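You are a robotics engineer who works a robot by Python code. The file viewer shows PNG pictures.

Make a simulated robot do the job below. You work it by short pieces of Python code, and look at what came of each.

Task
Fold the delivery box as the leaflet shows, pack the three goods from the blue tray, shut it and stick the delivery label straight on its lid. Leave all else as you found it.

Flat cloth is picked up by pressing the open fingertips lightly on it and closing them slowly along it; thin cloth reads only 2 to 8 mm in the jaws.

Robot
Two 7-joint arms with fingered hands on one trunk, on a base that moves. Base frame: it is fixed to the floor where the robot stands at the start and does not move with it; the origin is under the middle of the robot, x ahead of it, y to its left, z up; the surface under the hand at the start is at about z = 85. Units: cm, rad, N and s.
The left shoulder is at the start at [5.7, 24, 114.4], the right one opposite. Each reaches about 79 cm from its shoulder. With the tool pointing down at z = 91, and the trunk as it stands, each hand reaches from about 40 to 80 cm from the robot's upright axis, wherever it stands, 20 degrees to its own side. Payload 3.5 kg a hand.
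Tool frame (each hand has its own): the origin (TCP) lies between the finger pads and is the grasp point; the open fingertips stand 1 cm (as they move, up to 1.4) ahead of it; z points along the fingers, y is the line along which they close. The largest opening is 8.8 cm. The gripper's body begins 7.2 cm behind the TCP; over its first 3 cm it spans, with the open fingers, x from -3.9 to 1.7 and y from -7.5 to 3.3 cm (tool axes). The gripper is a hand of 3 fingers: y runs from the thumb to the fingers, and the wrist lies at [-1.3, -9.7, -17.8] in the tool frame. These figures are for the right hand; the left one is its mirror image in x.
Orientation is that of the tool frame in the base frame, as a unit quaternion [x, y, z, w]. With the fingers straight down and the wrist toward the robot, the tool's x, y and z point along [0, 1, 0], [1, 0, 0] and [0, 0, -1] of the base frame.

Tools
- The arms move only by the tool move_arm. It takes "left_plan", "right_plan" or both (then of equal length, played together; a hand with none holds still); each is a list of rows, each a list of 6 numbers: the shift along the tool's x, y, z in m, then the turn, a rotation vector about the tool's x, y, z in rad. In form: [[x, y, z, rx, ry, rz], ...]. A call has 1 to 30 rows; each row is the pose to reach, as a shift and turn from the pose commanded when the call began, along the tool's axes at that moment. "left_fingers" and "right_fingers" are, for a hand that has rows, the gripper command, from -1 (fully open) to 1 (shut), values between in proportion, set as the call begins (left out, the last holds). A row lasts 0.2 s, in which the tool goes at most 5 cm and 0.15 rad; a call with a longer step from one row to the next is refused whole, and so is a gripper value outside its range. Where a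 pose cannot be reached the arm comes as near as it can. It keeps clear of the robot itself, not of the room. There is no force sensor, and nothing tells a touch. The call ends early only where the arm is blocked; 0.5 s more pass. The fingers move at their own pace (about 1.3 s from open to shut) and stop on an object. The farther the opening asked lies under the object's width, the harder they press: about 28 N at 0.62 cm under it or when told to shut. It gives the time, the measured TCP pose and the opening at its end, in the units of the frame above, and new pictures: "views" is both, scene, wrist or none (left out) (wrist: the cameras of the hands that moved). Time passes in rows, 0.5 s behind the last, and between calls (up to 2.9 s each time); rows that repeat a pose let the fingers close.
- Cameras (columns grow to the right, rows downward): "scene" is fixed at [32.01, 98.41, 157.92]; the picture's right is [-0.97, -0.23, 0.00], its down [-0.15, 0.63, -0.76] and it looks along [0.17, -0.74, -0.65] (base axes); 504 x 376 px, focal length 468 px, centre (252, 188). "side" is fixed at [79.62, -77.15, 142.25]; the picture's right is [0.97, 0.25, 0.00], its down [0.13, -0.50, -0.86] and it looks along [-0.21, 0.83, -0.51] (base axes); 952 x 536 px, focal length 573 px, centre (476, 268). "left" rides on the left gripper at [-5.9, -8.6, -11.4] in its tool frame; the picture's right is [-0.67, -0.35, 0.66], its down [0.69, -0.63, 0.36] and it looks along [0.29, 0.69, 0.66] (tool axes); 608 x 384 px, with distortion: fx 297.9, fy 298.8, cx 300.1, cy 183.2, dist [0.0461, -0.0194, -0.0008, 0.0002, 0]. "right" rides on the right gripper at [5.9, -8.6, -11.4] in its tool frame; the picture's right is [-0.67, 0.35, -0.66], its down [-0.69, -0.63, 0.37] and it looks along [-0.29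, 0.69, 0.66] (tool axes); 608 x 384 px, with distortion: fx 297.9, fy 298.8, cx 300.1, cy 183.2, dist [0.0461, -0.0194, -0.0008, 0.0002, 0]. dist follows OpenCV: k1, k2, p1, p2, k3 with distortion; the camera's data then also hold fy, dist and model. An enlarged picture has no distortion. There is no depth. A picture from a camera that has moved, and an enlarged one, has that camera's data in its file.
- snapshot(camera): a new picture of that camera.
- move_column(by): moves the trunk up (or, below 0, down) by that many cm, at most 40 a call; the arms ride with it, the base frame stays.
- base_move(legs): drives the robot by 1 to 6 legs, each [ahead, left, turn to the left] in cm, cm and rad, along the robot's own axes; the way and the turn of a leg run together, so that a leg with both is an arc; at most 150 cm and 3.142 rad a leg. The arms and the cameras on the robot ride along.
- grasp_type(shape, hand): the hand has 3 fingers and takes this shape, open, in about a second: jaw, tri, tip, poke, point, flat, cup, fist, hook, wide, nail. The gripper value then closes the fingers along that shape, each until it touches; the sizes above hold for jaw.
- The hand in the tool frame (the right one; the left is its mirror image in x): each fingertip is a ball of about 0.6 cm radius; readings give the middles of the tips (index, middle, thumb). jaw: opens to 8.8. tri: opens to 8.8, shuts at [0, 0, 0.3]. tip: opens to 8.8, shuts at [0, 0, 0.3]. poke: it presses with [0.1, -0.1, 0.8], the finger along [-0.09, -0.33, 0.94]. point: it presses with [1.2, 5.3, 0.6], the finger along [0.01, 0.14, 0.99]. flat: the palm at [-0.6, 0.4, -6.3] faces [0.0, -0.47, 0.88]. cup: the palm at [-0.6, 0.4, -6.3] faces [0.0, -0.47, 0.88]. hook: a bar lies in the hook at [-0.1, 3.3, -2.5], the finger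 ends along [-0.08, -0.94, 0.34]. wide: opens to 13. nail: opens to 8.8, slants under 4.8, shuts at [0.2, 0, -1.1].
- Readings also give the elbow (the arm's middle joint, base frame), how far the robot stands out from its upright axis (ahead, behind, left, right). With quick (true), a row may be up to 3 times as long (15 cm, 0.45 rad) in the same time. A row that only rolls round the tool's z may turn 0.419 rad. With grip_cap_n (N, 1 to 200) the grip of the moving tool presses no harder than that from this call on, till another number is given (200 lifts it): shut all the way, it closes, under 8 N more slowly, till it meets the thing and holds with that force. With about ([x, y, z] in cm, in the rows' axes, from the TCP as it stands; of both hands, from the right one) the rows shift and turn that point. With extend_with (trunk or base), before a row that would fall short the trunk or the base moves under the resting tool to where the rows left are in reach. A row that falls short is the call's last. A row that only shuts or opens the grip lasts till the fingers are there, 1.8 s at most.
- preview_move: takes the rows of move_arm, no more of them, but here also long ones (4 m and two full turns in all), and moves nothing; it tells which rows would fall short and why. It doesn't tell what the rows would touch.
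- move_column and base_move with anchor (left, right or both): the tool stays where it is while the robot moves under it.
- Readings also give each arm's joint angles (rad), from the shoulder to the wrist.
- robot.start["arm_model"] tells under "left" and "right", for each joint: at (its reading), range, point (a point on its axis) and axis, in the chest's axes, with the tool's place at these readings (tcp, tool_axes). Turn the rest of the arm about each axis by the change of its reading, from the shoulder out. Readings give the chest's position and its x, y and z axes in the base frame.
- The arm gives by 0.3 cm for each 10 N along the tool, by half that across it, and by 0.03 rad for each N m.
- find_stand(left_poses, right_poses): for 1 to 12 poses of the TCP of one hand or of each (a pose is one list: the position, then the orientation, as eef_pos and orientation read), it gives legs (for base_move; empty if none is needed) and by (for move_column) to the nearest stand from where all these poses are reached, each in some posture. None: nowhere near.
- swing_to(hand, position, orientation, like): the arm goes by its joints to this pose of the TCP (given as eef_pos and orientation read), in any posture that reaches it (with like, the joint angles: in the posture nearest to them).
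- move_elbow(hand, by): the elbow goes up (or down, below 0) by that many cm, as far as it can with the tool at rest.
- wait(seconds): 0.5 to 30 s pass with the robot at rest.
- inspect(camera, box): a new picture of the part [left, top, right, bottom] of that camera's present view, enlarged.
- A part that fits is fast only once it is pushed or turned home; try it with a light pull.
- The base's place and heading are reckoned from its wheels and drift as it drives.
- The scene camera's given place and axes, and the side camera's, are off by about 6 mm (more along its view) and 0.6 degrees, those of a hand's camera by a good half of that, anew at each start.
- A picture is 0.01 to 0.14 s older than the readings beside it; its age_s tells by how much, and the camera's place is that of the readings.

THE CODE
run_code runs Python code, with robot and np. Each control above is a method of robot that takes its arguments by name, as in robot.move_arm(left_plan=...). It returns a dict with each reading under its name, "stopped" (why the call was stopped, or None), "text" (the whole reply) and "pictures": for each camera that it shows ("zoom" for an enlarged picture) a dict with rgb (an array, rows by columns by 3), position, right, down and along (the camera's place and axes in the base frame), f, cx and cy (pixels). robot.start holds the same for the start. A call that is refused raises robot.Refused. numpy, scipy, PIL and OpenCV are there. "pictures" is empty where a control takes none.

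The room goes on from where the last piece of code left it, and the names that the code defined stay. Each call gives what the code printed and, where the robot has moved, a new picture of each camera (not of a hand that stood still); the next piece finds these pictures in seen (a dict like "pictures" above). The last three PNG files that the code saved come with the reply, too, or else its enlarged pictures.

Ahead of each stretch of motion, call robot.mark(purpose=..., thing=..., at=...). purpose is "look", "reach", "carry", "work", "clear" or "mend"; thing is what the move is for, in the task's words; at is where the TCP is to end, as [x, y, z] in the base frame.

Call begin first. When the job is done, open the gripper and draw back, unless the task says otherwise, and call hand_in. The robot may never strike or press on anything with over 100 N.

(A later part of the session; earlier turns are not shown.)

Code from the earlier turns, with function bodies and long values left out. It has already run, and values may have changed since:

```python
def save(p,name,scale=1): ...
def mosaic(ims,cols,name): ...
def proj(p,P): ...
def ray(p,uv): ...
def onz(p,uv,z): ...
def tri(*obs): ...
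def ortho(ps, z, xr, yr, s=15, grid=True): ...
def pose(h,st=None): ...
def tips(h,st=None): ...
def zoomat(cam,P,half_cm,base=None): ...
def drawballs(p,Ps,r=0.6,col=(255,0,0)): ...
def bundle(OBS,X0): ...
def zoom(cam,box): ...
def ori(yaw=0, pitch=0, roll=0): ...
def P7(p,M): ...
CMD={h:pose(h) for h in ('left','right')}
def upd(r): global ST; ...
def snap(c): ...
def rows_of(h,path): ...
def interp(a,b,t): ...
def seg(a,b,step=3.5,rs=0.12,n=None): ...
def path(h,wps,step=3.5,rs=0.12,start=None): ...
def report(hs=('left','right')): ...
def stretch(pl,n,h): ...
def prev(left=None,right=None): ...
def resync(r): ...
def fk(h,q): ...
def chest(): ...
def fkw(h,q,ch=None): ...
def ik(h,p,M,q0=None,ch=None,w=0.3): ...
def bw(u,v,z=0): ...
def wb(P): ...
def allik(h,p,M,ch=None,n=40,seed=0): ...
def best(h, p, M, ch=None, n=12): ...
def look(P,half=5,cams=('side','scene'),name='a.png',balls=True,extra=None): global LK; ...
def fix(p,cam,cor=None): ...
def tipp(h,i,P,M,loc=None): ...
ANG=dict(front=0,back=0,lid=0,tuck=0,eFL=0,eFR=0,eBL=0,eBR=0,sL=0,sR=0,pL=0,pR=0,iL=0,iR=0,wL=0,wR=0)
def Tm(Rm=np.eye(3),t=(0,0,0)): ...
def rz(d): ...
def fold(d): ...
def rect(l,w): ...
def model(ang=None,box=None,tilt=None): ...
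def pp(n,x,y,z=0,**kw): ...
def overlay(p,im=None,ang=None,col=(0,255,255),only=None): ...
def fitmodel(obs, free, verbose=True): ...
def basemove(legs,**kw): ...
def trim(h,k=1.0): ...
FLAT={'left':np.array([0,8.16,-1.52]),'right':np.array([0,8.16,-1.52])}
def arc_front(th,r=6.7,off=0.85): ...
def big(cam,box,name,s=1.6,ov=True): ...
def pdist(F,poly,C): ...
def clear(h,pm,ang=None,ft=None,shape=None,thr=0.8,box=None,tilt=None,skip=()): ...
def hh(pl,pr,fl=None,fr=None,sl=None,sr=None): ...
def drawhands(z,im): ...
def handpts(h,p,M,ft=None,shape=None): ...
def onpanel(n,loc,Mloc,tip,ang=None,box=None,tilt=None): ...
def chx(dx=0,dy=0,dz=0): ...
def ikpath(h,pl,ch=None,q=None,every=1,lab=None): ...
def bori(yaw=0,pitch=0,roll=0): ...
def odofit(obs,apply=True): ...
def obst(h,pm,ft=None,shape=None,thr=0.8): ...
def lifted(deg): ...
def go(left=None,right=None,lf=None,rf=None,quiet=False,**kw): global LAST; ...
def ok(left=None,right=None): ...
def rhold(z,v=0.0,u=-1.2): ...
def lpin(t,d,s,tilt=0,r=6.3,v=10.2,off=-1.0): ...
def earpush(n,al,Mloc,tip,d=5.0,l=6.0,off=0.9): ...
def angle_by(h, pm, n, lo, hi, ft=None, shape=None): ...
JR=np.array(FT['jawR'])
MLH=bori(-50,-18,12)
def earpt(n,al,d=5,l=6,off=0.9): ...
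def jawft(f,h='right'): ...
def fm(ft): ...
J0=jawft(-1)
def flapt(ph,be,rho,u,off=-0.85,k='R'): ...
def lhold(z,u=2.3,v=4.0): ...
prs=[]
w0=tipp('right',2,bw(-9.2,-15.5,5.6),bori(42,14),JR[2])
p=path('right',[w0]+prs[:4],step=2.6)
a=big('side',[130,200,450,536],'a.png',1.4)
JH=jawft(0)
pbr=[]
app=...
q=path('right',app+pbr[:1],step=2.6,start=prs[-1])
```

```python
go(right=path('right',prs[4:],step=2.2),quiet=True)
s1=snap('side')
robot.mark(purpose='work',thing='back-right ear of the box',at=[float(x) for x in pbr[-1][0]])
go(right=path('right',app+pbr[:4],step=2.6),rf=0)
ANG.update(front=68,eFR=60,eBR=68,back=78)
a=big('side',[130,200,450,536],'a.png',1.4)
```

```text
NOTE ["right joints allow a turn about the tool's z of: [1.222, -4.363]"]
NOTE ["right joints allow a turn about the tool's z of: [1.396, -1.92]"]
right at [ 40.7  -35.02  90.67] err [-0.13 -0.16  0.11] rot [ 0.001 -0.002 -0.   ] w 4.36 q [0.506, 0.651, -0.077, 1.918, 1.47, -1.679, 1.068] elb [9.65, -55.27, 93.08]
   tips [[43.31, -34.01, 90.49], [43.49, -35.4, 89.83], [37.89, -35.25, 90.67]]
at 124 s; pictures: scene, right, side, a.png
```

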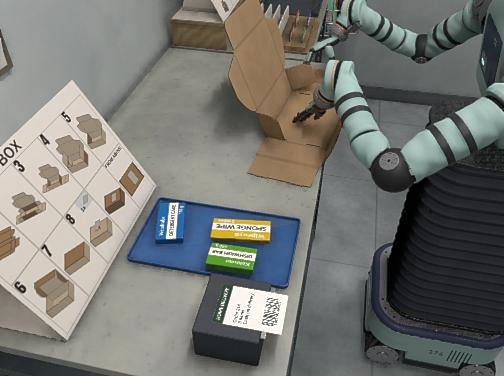

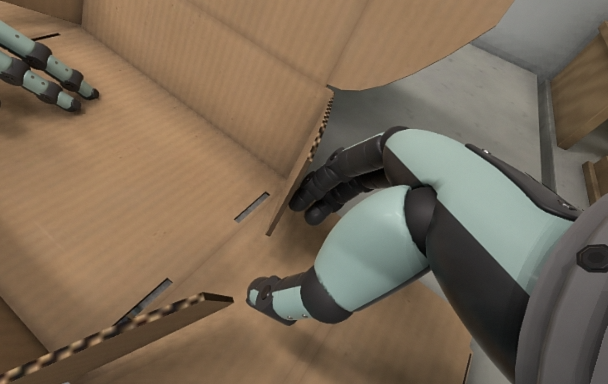

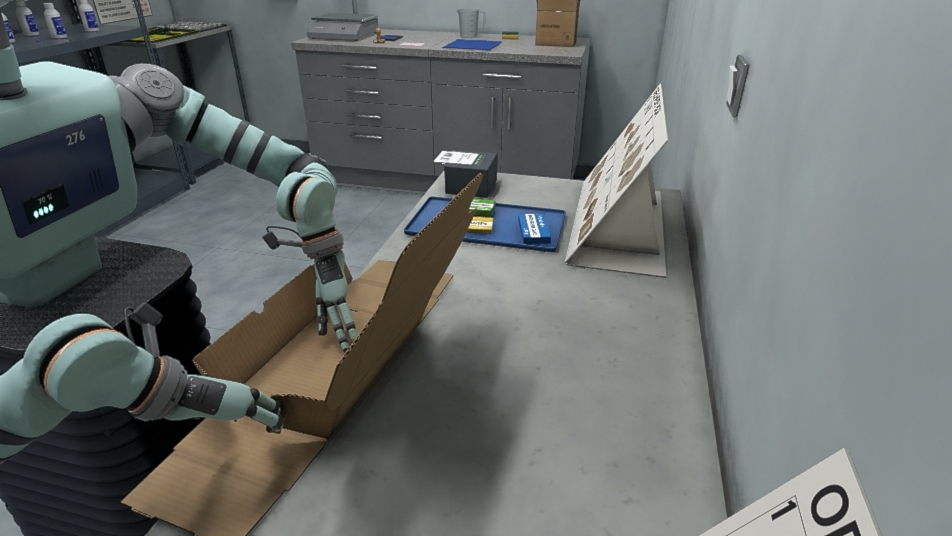

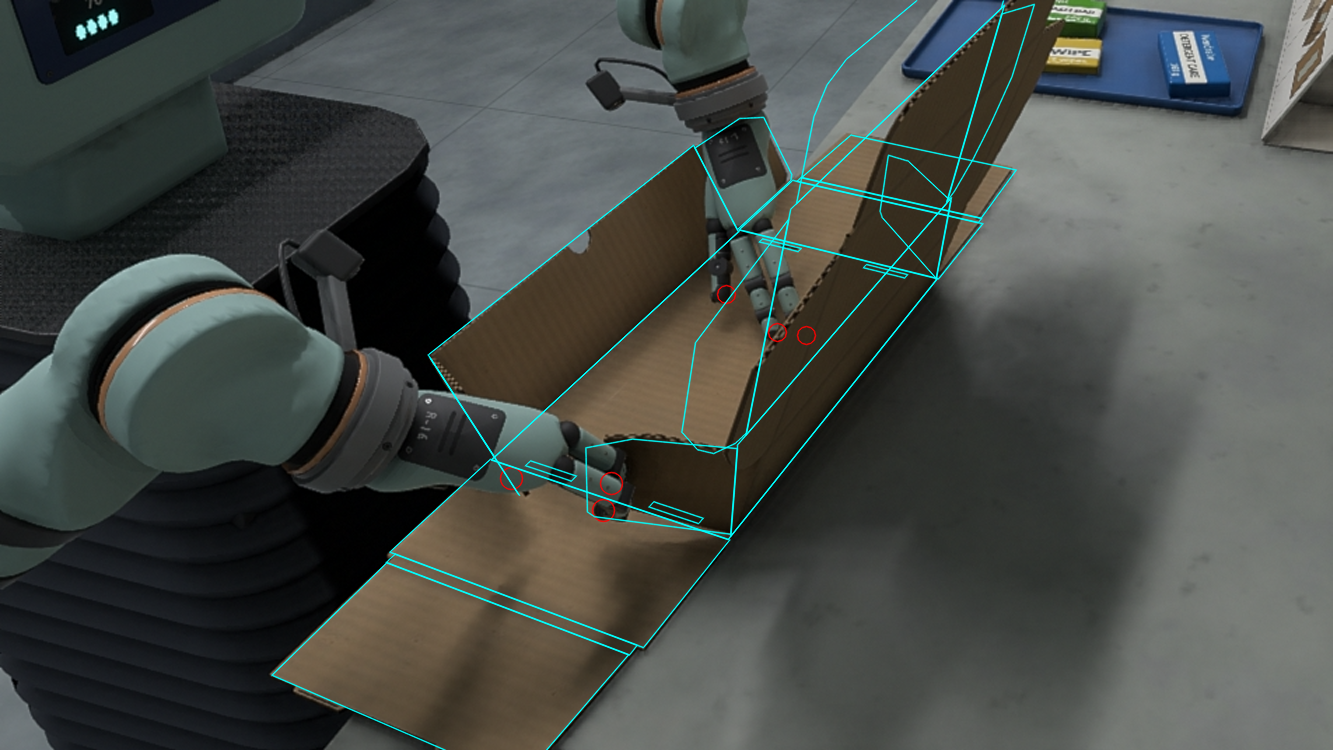

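```python
J4=jawft(0.35); ANG.update(back=75,eFR=67)
pbe=[]
for al,yw,pt,rl,d,l in [(98,12,0,26,4.3,5.9),(128,12,2,24,4.3,5.8)]:
    P=earpt('eBR',al,d,l,1.5); pm=tipp('right',0,P,bori(yw,pt,rl),fm(J4)); pbe.append(pm)
    print(al,np.round(wb(P),1),angle_by('right',pm,'eBR',-12,al+30,J4),clear('right',pm,ft=J4,skip=('eBR',),thr=1.5))
out=[tipp('right',0,bw(4,-16.5,6.5),bori(18,4,22),fm(J4)),
     tipp('right',0,bw(2.5,-23,8.5),bori(35,18,14),fm(JH)),
     tipp('right',0,bw(-3.5,-31.5,6),bori(56,48,3),fm(J0)),
     tipp('right',0,bw(-6,-33,0.5),bori(62,60,0),fm(J0)),
     tipp('right',0,bw(-6,-31.5,-2.4),bori(62,62,0),fm(J0)),
     tipp('right',0,bw(-5.5,-27.8,-2.6),bori(62,62,0),fm(J0))]
q=path('right',out,step=3.2,rs=0.14,start=pbe[-1])
for i,pm in enumerate(q):
    ft=jawft(max(-1,0.35-i*0.3)); C,r,n=handpts('right',*pm,ft); lo=C[C[:,2]-r<85.5]
    print(i,np.round(wb(pm[0]+pm[1]@fm(ft)),1),np.round(wb(pm[0]+pm[1]@ft[2]),1),clear('right',pm,ang=dict(back=62,eBR=62),ft=ft,thr=1.0), 'xmax low',np.round(lo[:,0].max(),1) if len(lo) else '')
print(ok(right=pbe+out))
print(onz(a,(325,750),84.95),onz(a,(352,714),84.95))
```

```text
98 [  3.9 -14.    5.7] (np.float64(96.0), 'tip0') 
128 [  4.5 -10.9   5.6] (np.float64(126.0), 'f0') 
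0 [  4.2 -13.7   6. ] [  0.2 -14.5   6. ] f1-eBR 0.3 xmax low 
1 [  4.6 -16.3   6.6] [ -0.6 -17.7   6.3] f0-eBR 0.1, tip0-eBR 0.5, f1-eBR -0.5, tip1-eBR -0.6 xmax low 
2 [  4.5 -18.3   7.3] [ -1.7 -20.6   6.5] f0-eBR 0.2, tip0-eBR -0.0, tip1-eBR 1.0 xmax low 
3 [  4.3 -20.3   8.2] [ -2.8 -23.5   6.5]  xmax low 
4 [  4.  -22.1   9.1] [ -3.7 -26.5   6.5]  xmax low 
5 [  2.8 -23.8   8.6] [ -4.8 -28.8   4.8]  xmax low 
6 [  1.3 -25.6   8. ] [ -5.6 -30.8   3.2]  xmax low 
7 [ -0.2 -27.5   7.4] [ -6.4 -32.9   1.7]  xmax low 
8 [ -1.9 -29.5   6.7] [ -7.1 -34.8   0.2]  xmax low 30.3
9 [ -3.5 -31.5   6. ] [ -7.7 -36.8  -1.2]  xmax low 29.4
10 [ -4.3 -32.    4.2] [ -8.  -37.   -3.5]  xmax low 29.1
11 [ -5.2 -32.5   2.4] [ -8.3 -37.2  -5.8]  xmax low 28.8
12 [ -6.  -33.    0.5] [ -8.5 -37.4  -8. ]  xmax low 32.1
13 [ -6.  -32.2  -0.9] [ -8.5 -36.5  -9.5]  xmax low 32.2
14 [ -6.  -31.5  -2.4] [ -8.4 -35.6 -11.1]  xmax low 32.3
15 [ -5.8 -29.6  -2.5] [ -8.2 -33.8 -11.2] f0-iR 0.9 xmax low 32.8
16 [ -5.5 -27.8  -2.6] [ -7.9 -31.9 -11.3] f0-iR -0.0, f1-iR 0.4 xmax low 33.3
every row is in reach
right fingertips at the last pose, as now bent (base frame): [[31.6, -44.8, 80.6], [32.7, -45.6, 80.7], [30.5, -47.3, 75.8]]
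True
[ 35.515 -48.822  84.95 ] [ 35.377 -46.81   84.95 ]
at 124 s; pictures: scene, side
```

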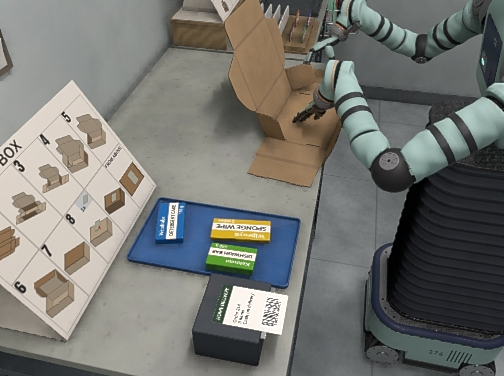

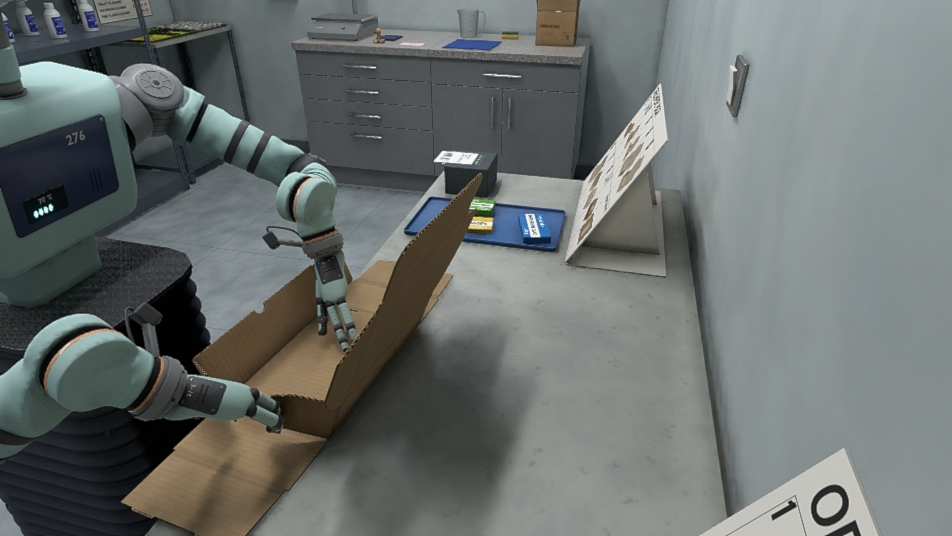

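```python
go(right=path('right',pbe,step=2.0),rf=0.35,quiet=True)
robot.mark(purpose='reach',thing='right side flap of the box',at=[float(x) for x in out[-1][0]])
p=path('right',out[:-1]+[(*out[-1],2.0)],step=3.2,rs=0.14)
go(right=p,rf=-1)
ANG.update(back=62,eBR=62)
a=big('side',[60,200,450,536],'a.png',1.4)
```

```text
NOTE ["right joints allow a turn about the tool's z of: [0.873, -2.618]"]
NOTE ["right joints allow a turn about the tool's z of: [3.142, -2.967]"]
right at [ 31.08 -46.23  78.27] err [-0.04  0.05 -0.07] rot [ 0.001 -0.004 -0.001] w 8.18 q [0.103, 0.309, 0.492, 1.274, 2.615, -1.838, -1.182] elb [-2.78, -48.72, 86.18]
   tips [[32.08, -43.95, 82.41], [33.32, -44.54, 82.47], [29.81, -48.06, 73.76]]
at 130 s; pictures: scene, right, side, a.png
```

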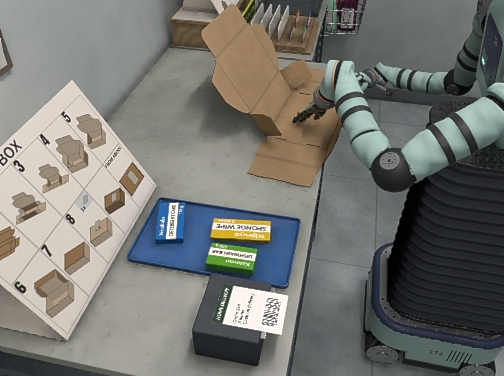

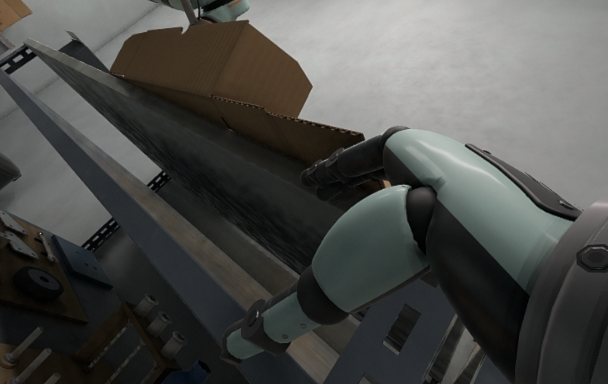

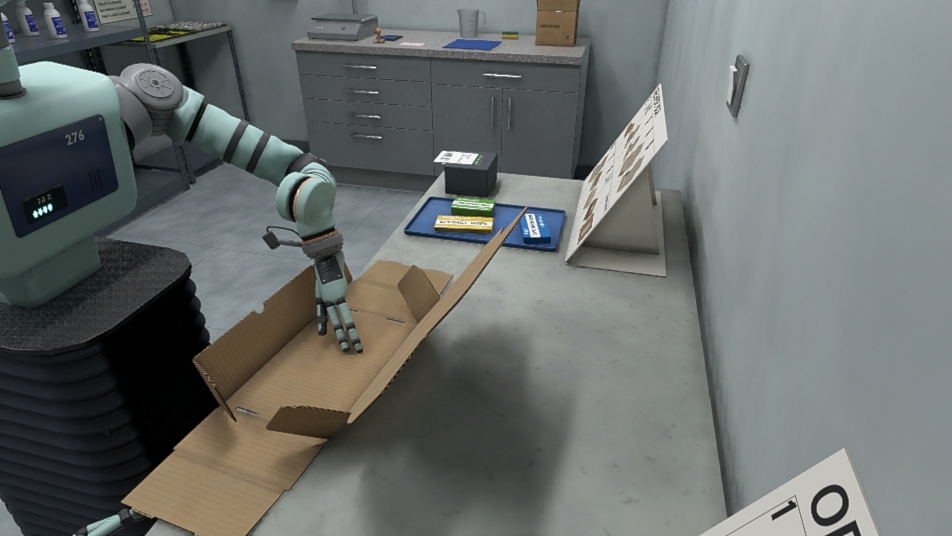

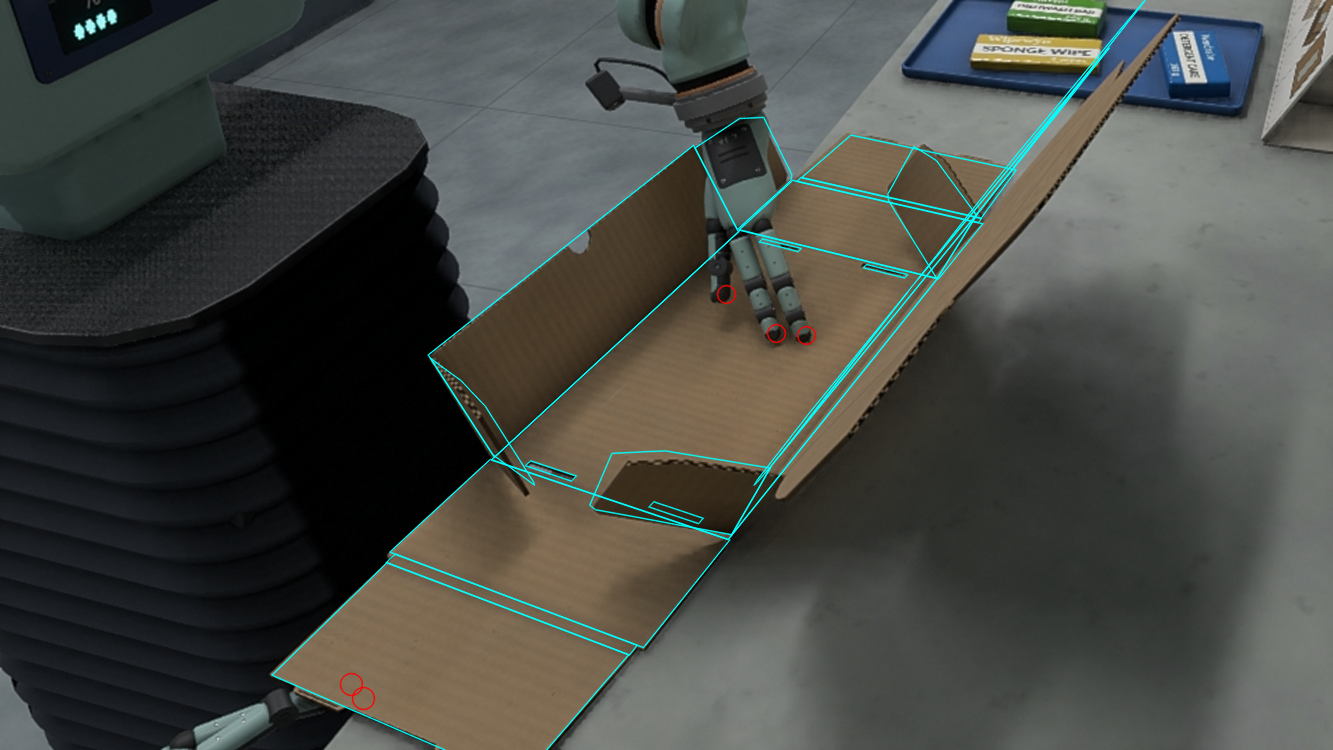

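```python
ANG.update(back=58,eBR=58,eFR=60)
pfl=[]
for ph,be,rho,u,yw,pt in [(2,0,5.8,-5.5,63,62),(18,3,5.8,-5.5,66,62),(35,5,5.8,-5.5,72,62),(52,8,5.8,-4.5,79,61),(66,10,5.8,-3,85,60)]:
    pfl.append(tipp('right',0,flapt(ph,be,rho,u),bori(yw,pt),fm(J0)))
p=path('right',pfl,step=2.6)
for pm in p:
    C,r,n=handpts('right',*pm,J0); lo=C[C[:,2]-r<85.5]; print(np.round(lo[:,0].max(),1) if len(lo) else '',end=' ')
if ok(right=p):
    robot.mark(purpose='work',thing='right side wall of the box',at=[float(x) for x in p[-1][0]])
    go(right=p)
ANG.update(sR=66,pR=5,iR=5,eFR=72,eBR=70)
a=big('side',[130,200,450,536],'a.png',1.4)
b=big('scene',[200,0,400,150],'b.png',2)
```

```text
33.3 30.0 30.2 30.5 30.8     every row is in reach
right fingertips at the last pose, as now bent (base frame): [[35.5, -36.1, 98.3], [36.9, -36.2, 98.5], [35.0, -41.1, 89.9]]
NOTE ["right joints allow a turn about the tool's z of: [3.84, -0.349]"]
right at [ 35.32 -38.73  94.25] err [-0.17 -0.07 -0.03] rot [ 0.003 -0.002  0.002] w 8.29 q [0.335, 0.515, 0.258, 1.541, 2.693, -1.794, -0.745] elb [4.78, -53.2, 89.69]
   tips [[35.47, -36.02, 98.61], [36.87, -36.32, 98.42], [34.83, -41.06, 89.82]]
at 134 s; pictures: scene, right, side, a.png, b.png
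```

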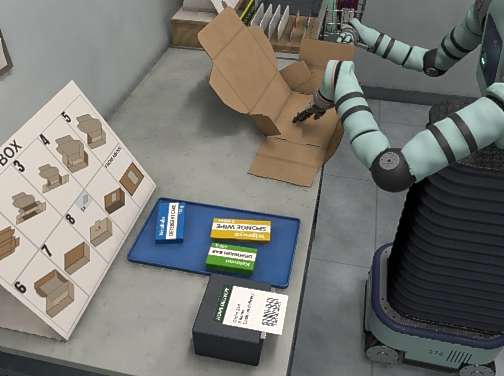

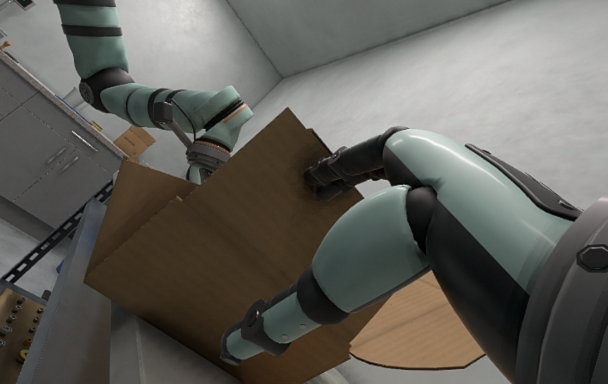

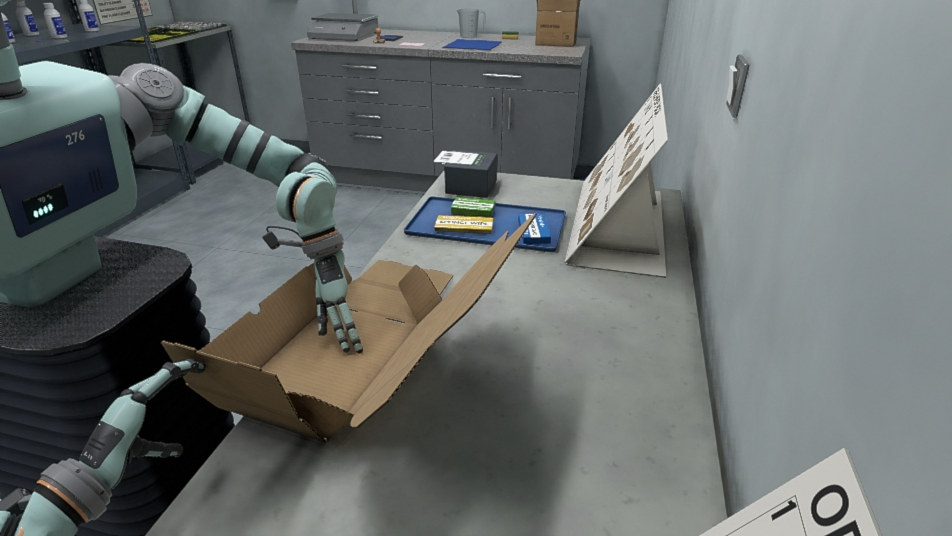

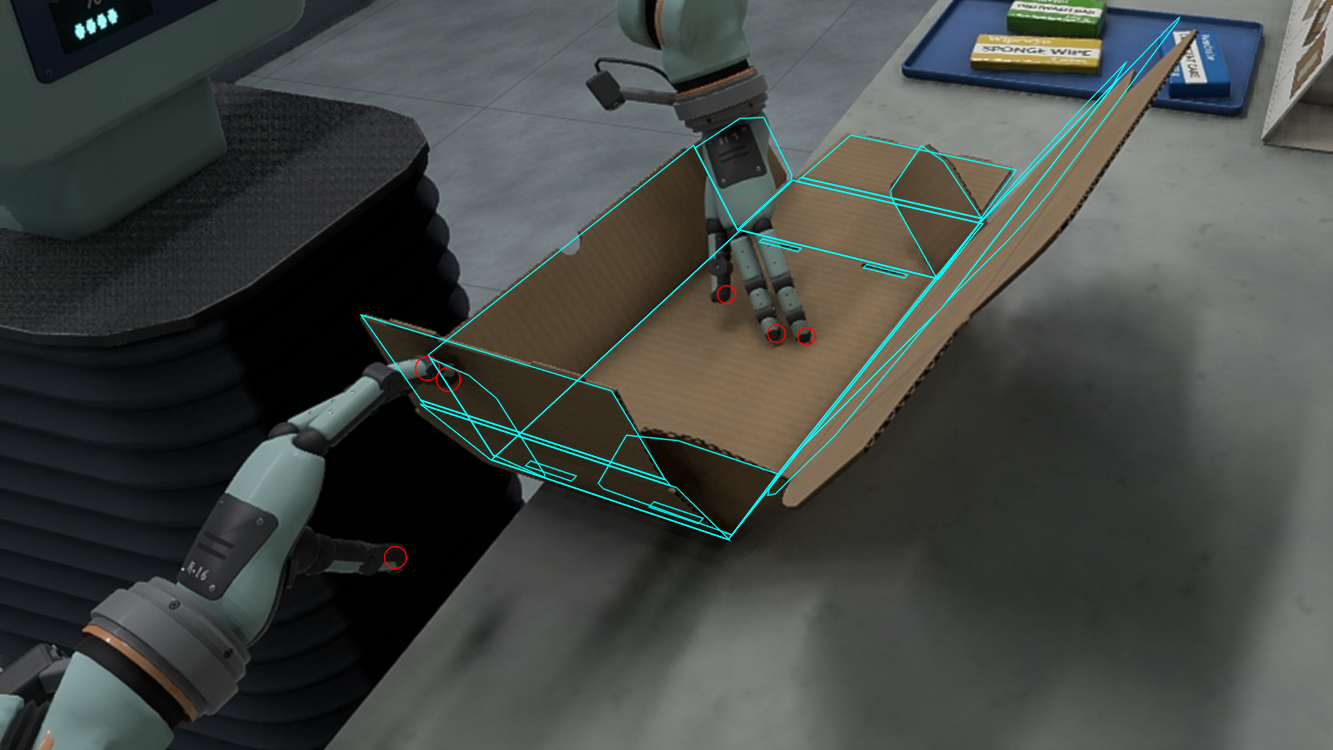

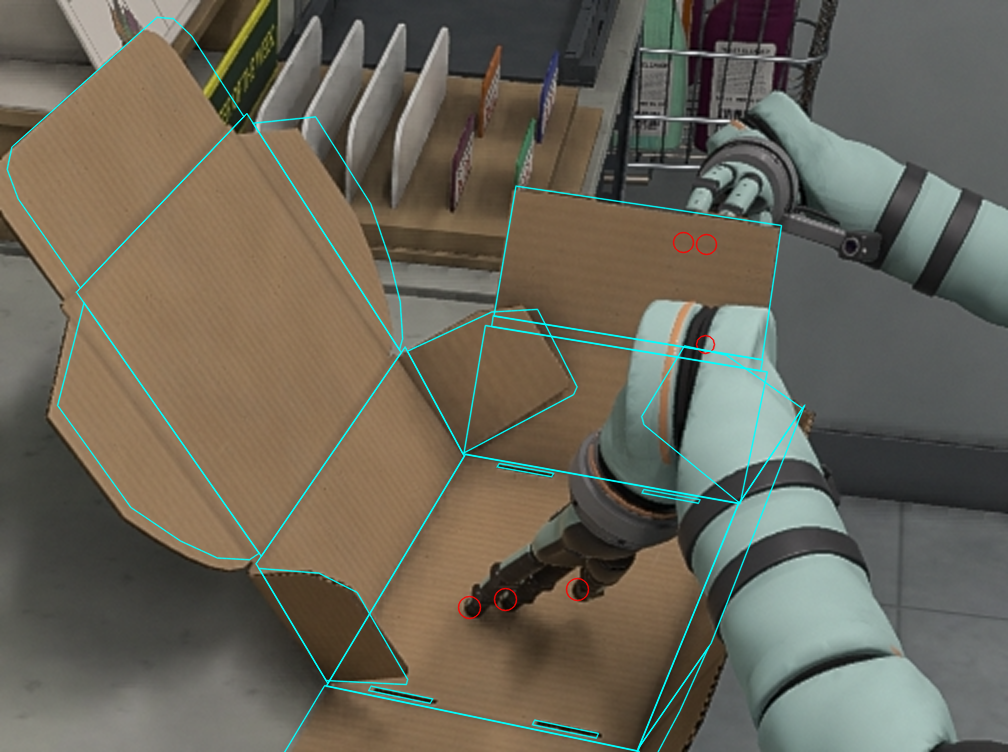

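```python
ANG.update(back=54,front=62)
pfl=[]
for ph,be,rho,u,yw,pt in [(78,16,5.8,-2.2,88,58),(88,25,5.8,-1.5,90,55),(90,45,5.8,-1.5,90,50),(90,66,5.8,-1.5,90,44)]:
    pfl.append(tipp('right',0,flapt(ph,be,rho,u),bori(yw,pt),fm(J0)))
p=path('right',pfl,step=1.6)
if ok(right=p):
    robot.mark(purpose='work',thing='right inner side panel of the box',at=[float(x) for x in p[-1][0]])
    go(right=p)
ANG.update(sR=90,pR=33,iR=33,eFR=95,eBR=95)
a=big('side',[130,200,450,536],'a.png',1.4)
b=big('scene',[200,0,400,150],'b.png',2)
```

```text
every row is in reach
right fingertips at the last pose, as now bent (base frame): [[38.4, -25.3, 97.0], [39.7, -25.5, 96.8], [37.9, -32.7, 90.0]]
NOTE ["right joints allow a turn about the tool's z of: [2.618, -1.047]"]
right at [ 38.41 -29.11  93.61] err [ 0.02 -0.07  0.1 ] rot [ 0.008 -0.008 -0.001] w 7.99 q [0.515, 0.468, 0.047, 1.613, 2.321, -1.686, -0.616] elb [10.19, -50.54, 90.82]
   tips [[38.32, -25.37, 96.95], [39.82, -25.37, 97.23], [38.01, -32.58, 89.98]]
at 137 s; pictures: scene, right, side, a.png, b.png
```

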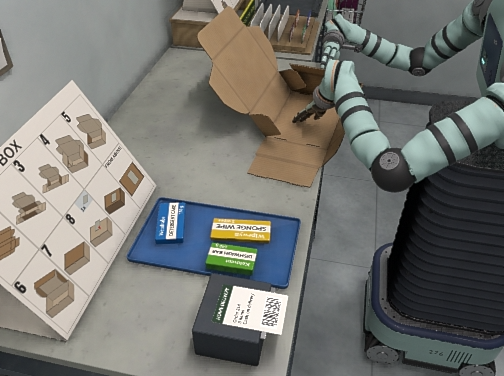

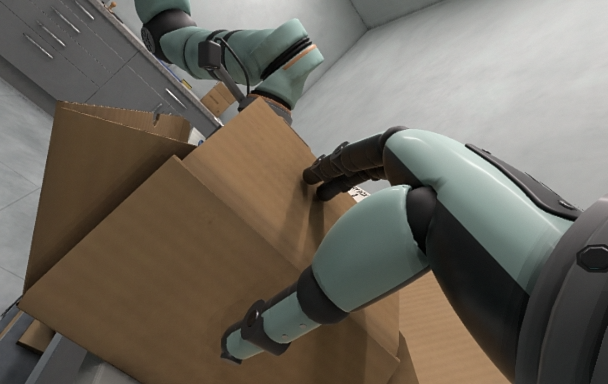

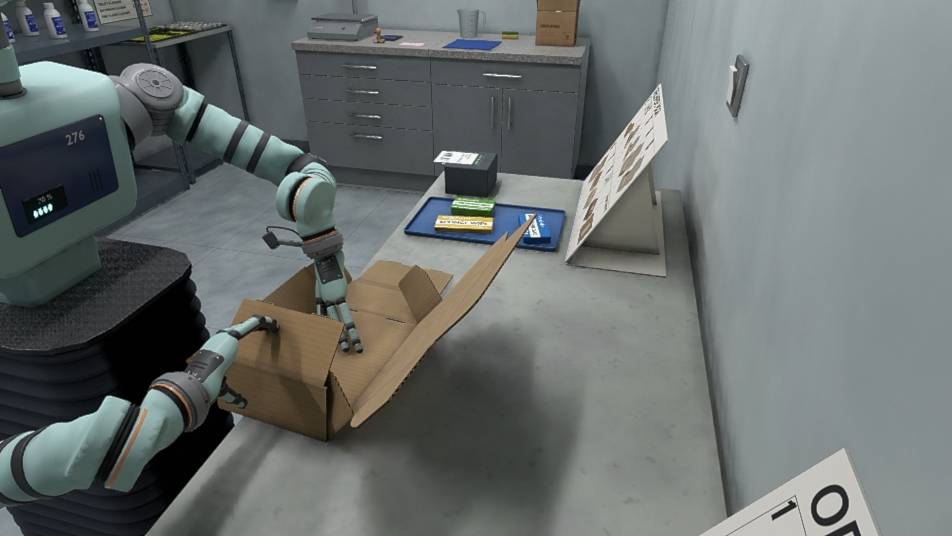

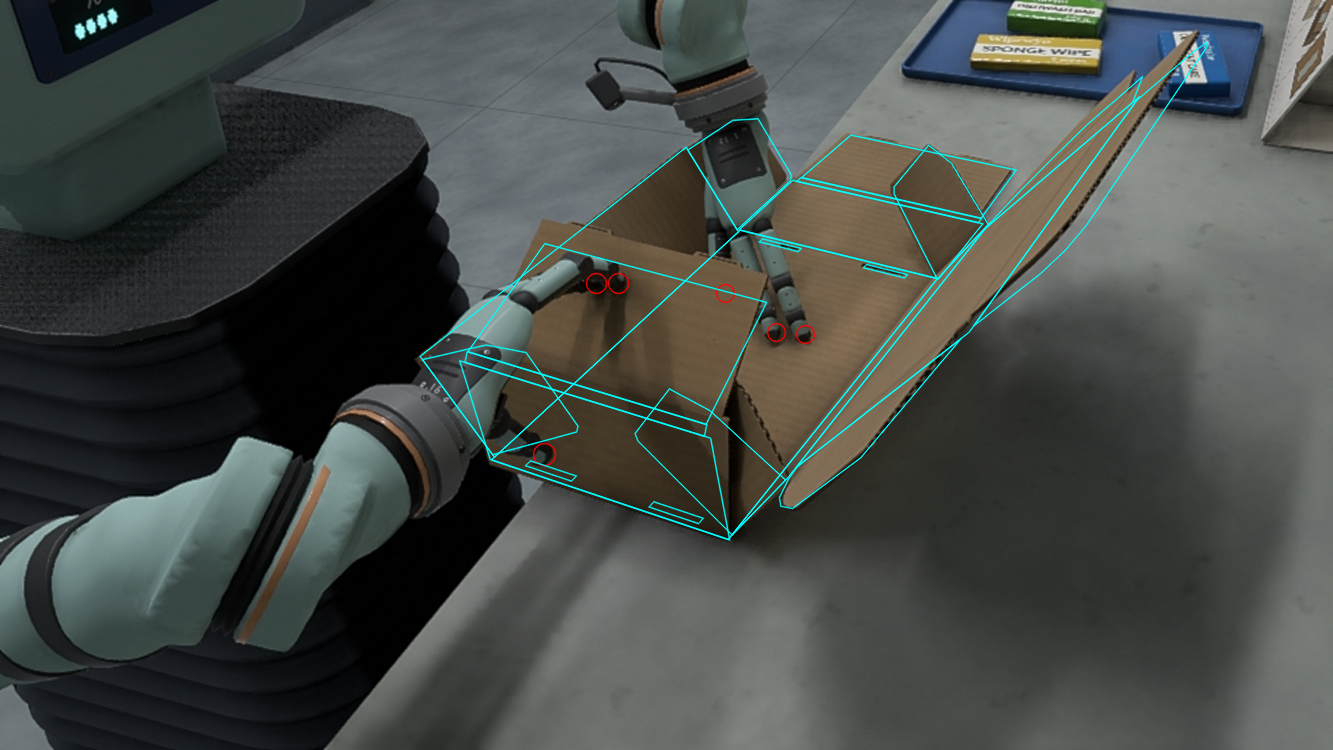

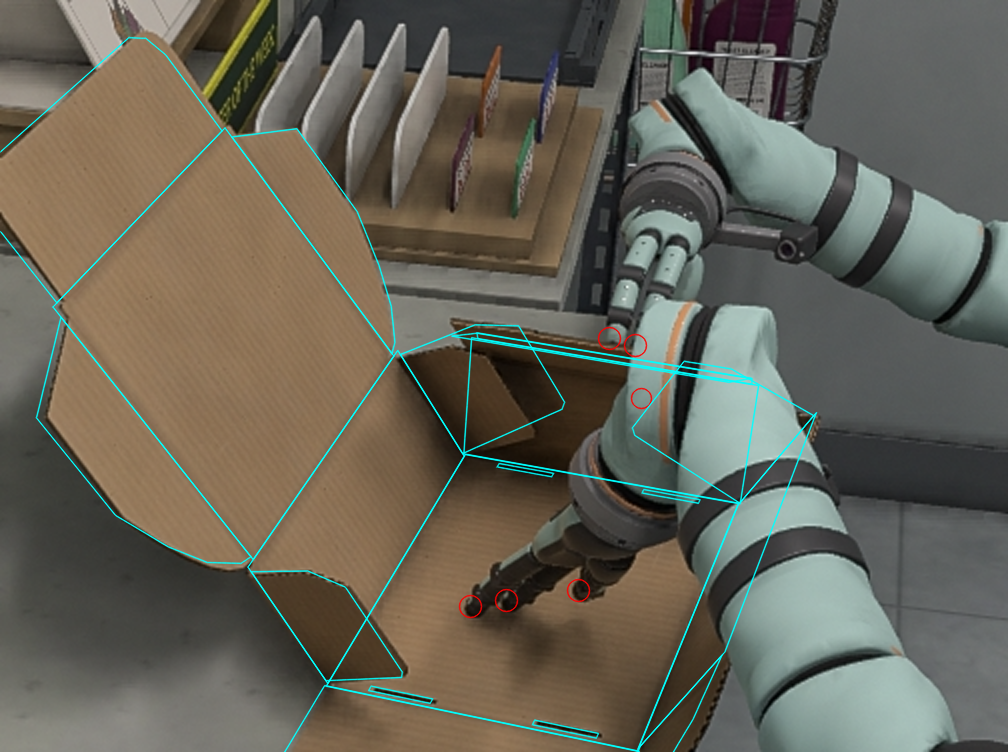

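```python
ANG.update(eBR=120,sR=100,pR=20,iR=20)
fitmodel([(a,(543,220),'iR',(7.8,-8)),(a,(768,276),'iR',(7.8,8)),(a,(727,417),'sR',(7.9,8.75)),(b,(453,320),'iR',(7.8,8)),(b,(537,432),'eBR',(8.1,0.6)),(b,(484,351),'eBR',(8.1,6.05)),(b,(399,353),'back',(7.9,-13.3)),(a,(417,357),'front',(7.85,13.3))],['sR','iR','eBR','back','front'])
r=snap('right'); im=overlay(r,r['rgb'].copy()); save(im,'c.png',2)
a=big('side',[170,260,400,460],'a.png',1.2,ov=False)
b=big('scene',[260,45,360,120],'b.png',2,ov=False)
```

```text
BOX [array([ 41.481, -17.354,  85.2  ]), np.float64(-0.11915983858315249)] tilt [0 0] {'sR': 101.3, 'iR': 21.1, 'eBR': 118.8, 'back': 52.5, 'front': 59.6} res [ 0.21 -0.04  0.07  0.04  0.02  0.28 -0.14 -0.18 -0.07 -0.11  0.17  0.21 -0.24 -0.07  0.01  0.02]
at 141 s; pictures: c.png, a.png, b.png
```

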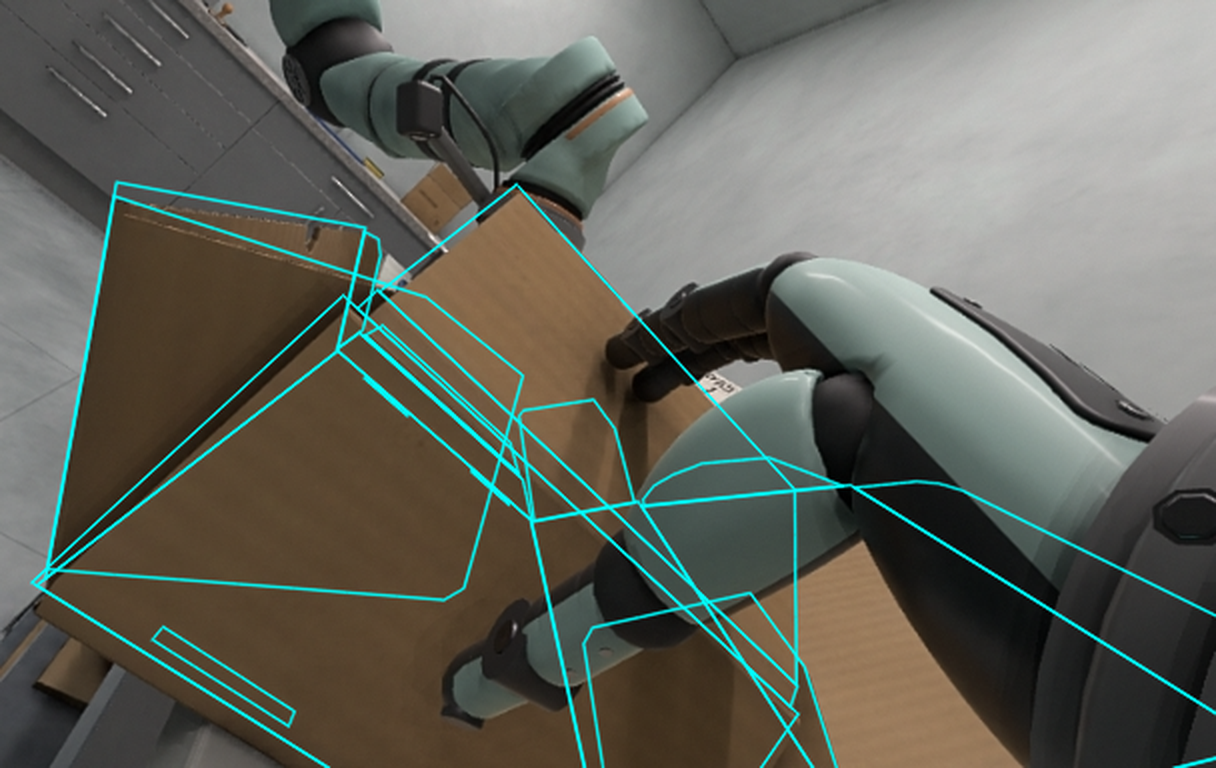

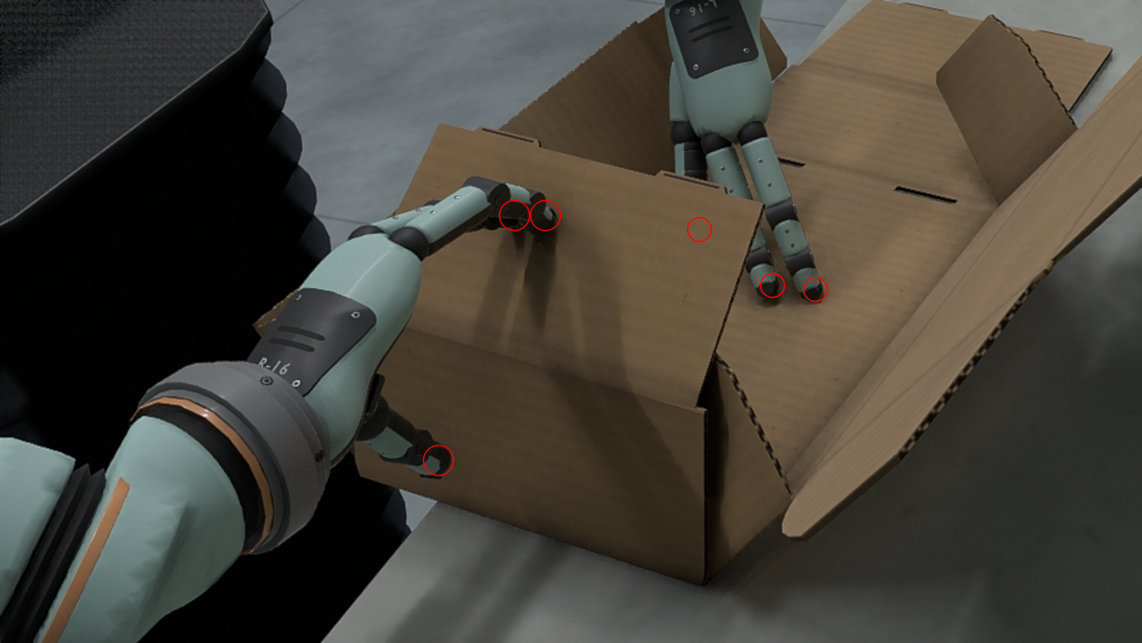

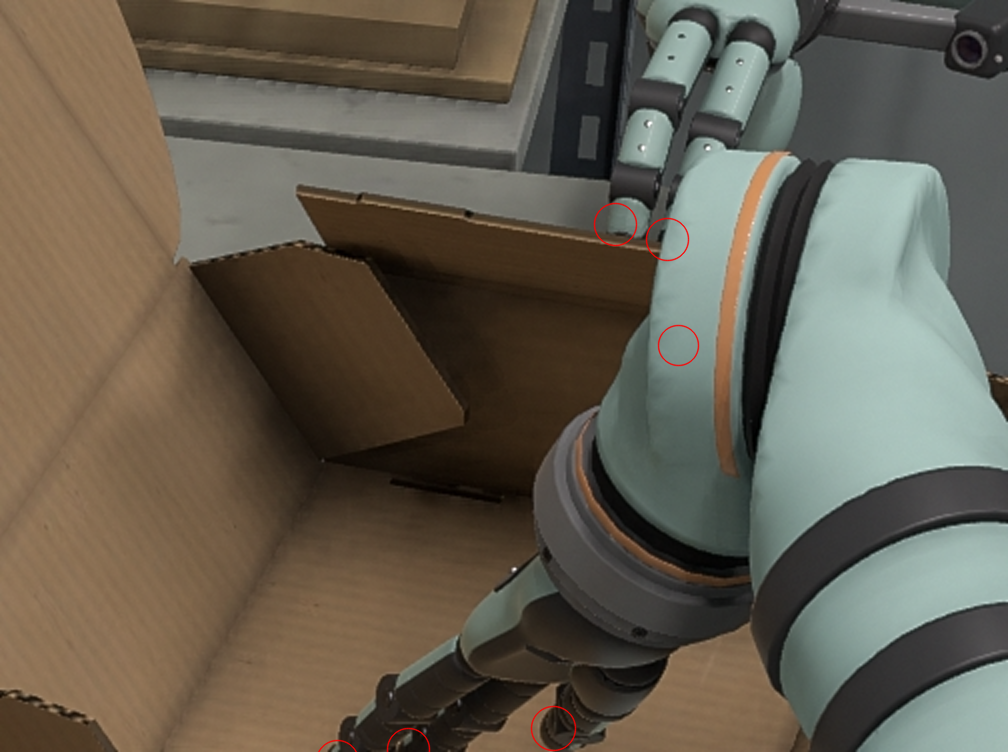

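```python
F,_=model(); T=tips('right'); print([np.round(np.linalg.inv(F['iR'])@np.append(t,1),2)[:3] for t in T], [np.round(wb(t),2) for t in T])
pc=wb(CMD['right'][0]+CMD['right'][1]@fm(J0)); print('cmd tip',pc)
for ph,be in [(101,41),(92,42),(90,45),(90,55)]: print(ph,be,np.round(wb(flapt(ph,be,4.9,-1.5)),2))
def ltip(u,v,z,M): return tipp('left',0,bw(u,v,z),M,FLAT['left'])
MP=bori(-48,-8,8)
def fpt(th,r=6.3,v=-6.5,off=1.0): return pp('front',r,-v,-off,ang=dict(front=th))
lw=[ltip(2.3,4,2,MLH),ltip(-1,4,9,MLH),ltip(-9,2,10,MLH),ltip(-14.6,-3.5,8.6,MP),ltip(-14.4,-6.5,5.2,MP)]+[tipp('left',0,fpt(t),MP,FLAT['left']) for t in (62,72,82,91)]
pl=path('left',lw,step=3.2)
for pm in pl: print(np.round(wb(pm[0]+pm[1]@FLAT['left']),1),clear('left',pm,ang=dict(sR=92,eFR=105),thr=1.0),hh(pm,pose('right')))
print(ok(left=pl))
```

```text
[array([ 4.74, -2.18, -0.7 ]), array([ 5.05, -0.7 , -0.81]), array([-5.21, -1.64,  0.43])] [array([-2.18, -8.34, 11.75]), array([-0.7 , -8.15, 12.03]), array([ -1.64, -15.53,   4.78])]
cmd tip [-1.5   -8.243 11.581]
101 41 [-1.5  -8.37 12.  ]
92 42 [ -1.5  -10.23  12.61]
90 45 [ -1.5  -10.44  12.57]
90 55 [-1.5  -9.72 11.98]
[2.3 4.  2. ]  f0/tip1 11.5
[1.2 4.  4.3]  f0/tip1 10.6
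[0.1 4.  6.7]  f0/tip1 10.3
[-1.  4.  9.]  f0/tip1 10.2
[-3.7  3.3  9.3]  f0/tip0 9.9
[-6.3  2.7  9.7]  f0/tip0 10.1
[-9.  2. 10.]  tip1/tip0 10.6
[-10.9   0.1   9.5]  tip1/tip0 10.3
[-12.7  -1.7   9.1]  tip1/tip0 10.5
[-14.6  -3.5   8.6]  tip1/tip0 11.4
[-14.5  -5.    6.9] f1-front 0.9, tip1-front 0.1 tip1/tip0 11.3
[-14.4  -6.5   5.2] f1-front 0.3, tip1-front 0.4 tip1/tip0 11.7
[-12.5  -6.5   5.1] f0-front -0.0, tip0-front 0.2, f1-front -0.4, tip1-front -0.2 f1/tip0 10.1
[-11.5  -6.5   5.7] f0-front -0.3, tip0-front -0.5, f1-front 0.7, tip1-front 0.9 f1/tip0 9.0
[-10.5  -6.5   6.1] f0-front 0.7, tip0-front 0.6 f1/tip0 7.9
[-9.5 -6.5  6.3]  f1/tip0 7.0
every row is in reach
left fingertips at the last pose, as now bent (base frame): [[30.3, -23.4, 92.0], [32.3, -22.8, 91.6], [26.3, -22.3, 93.8]]
True
at 144 s; pictures: scene, side
```

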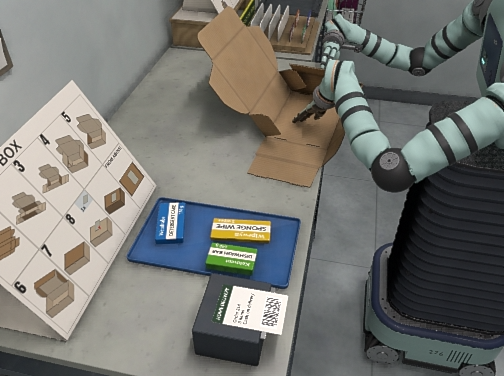

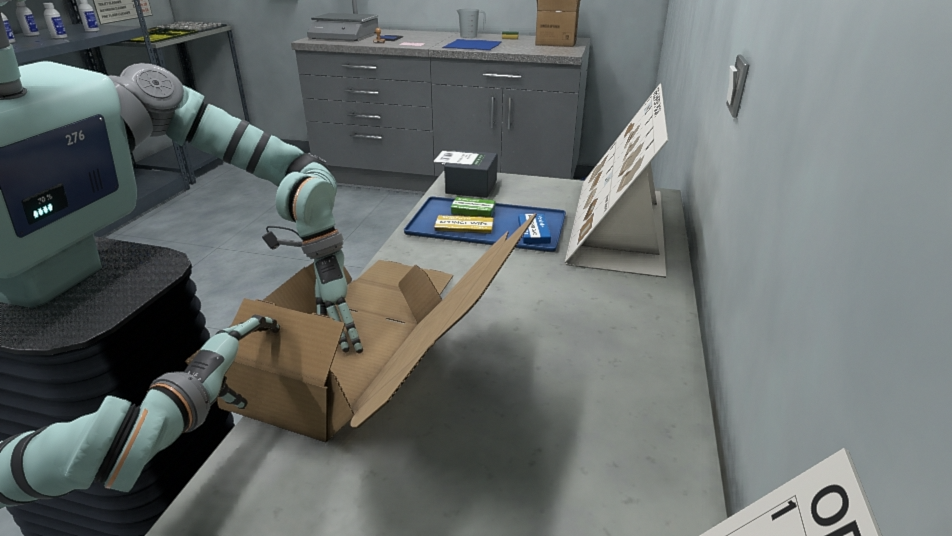

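```python
MR=CMD['right'][1]
tg=tipp('right',0,bw(-1.5,-10.2,11.9),MR,fm(J0))
robot.mark(purpose='mend',thing='right side wall (back to upright)',at=[float(x) for x in tg[0]])
go(right=seg(CMD['right'],tg,n=3))
a=big('side',[170,260,400,460],'a.png',1.2)
b=big('scene',[260,45,360,120],'b.png',2)
```

```text
NOTE ["right joints allow a turn about the tool's z of: [2.618, -0.873]"]
right at [ 38.13 -31.18  93.81] err [-0.03 -0.19 -0.02] rot [ 0.008 -0.008 -0.001] w 7.97 q [0.503, 0.511, 0.068, 1.602, 2.379, -1.716, -0.618] elb [9.54, -51.91, 91.05]
   tips [[38.04, -27.44, 97.15], [39.41, -27.66, 96.91], [37.73, -34.65, 90.18]]
at 146 s; pictures: scene, right, side, a.png, b.png
```

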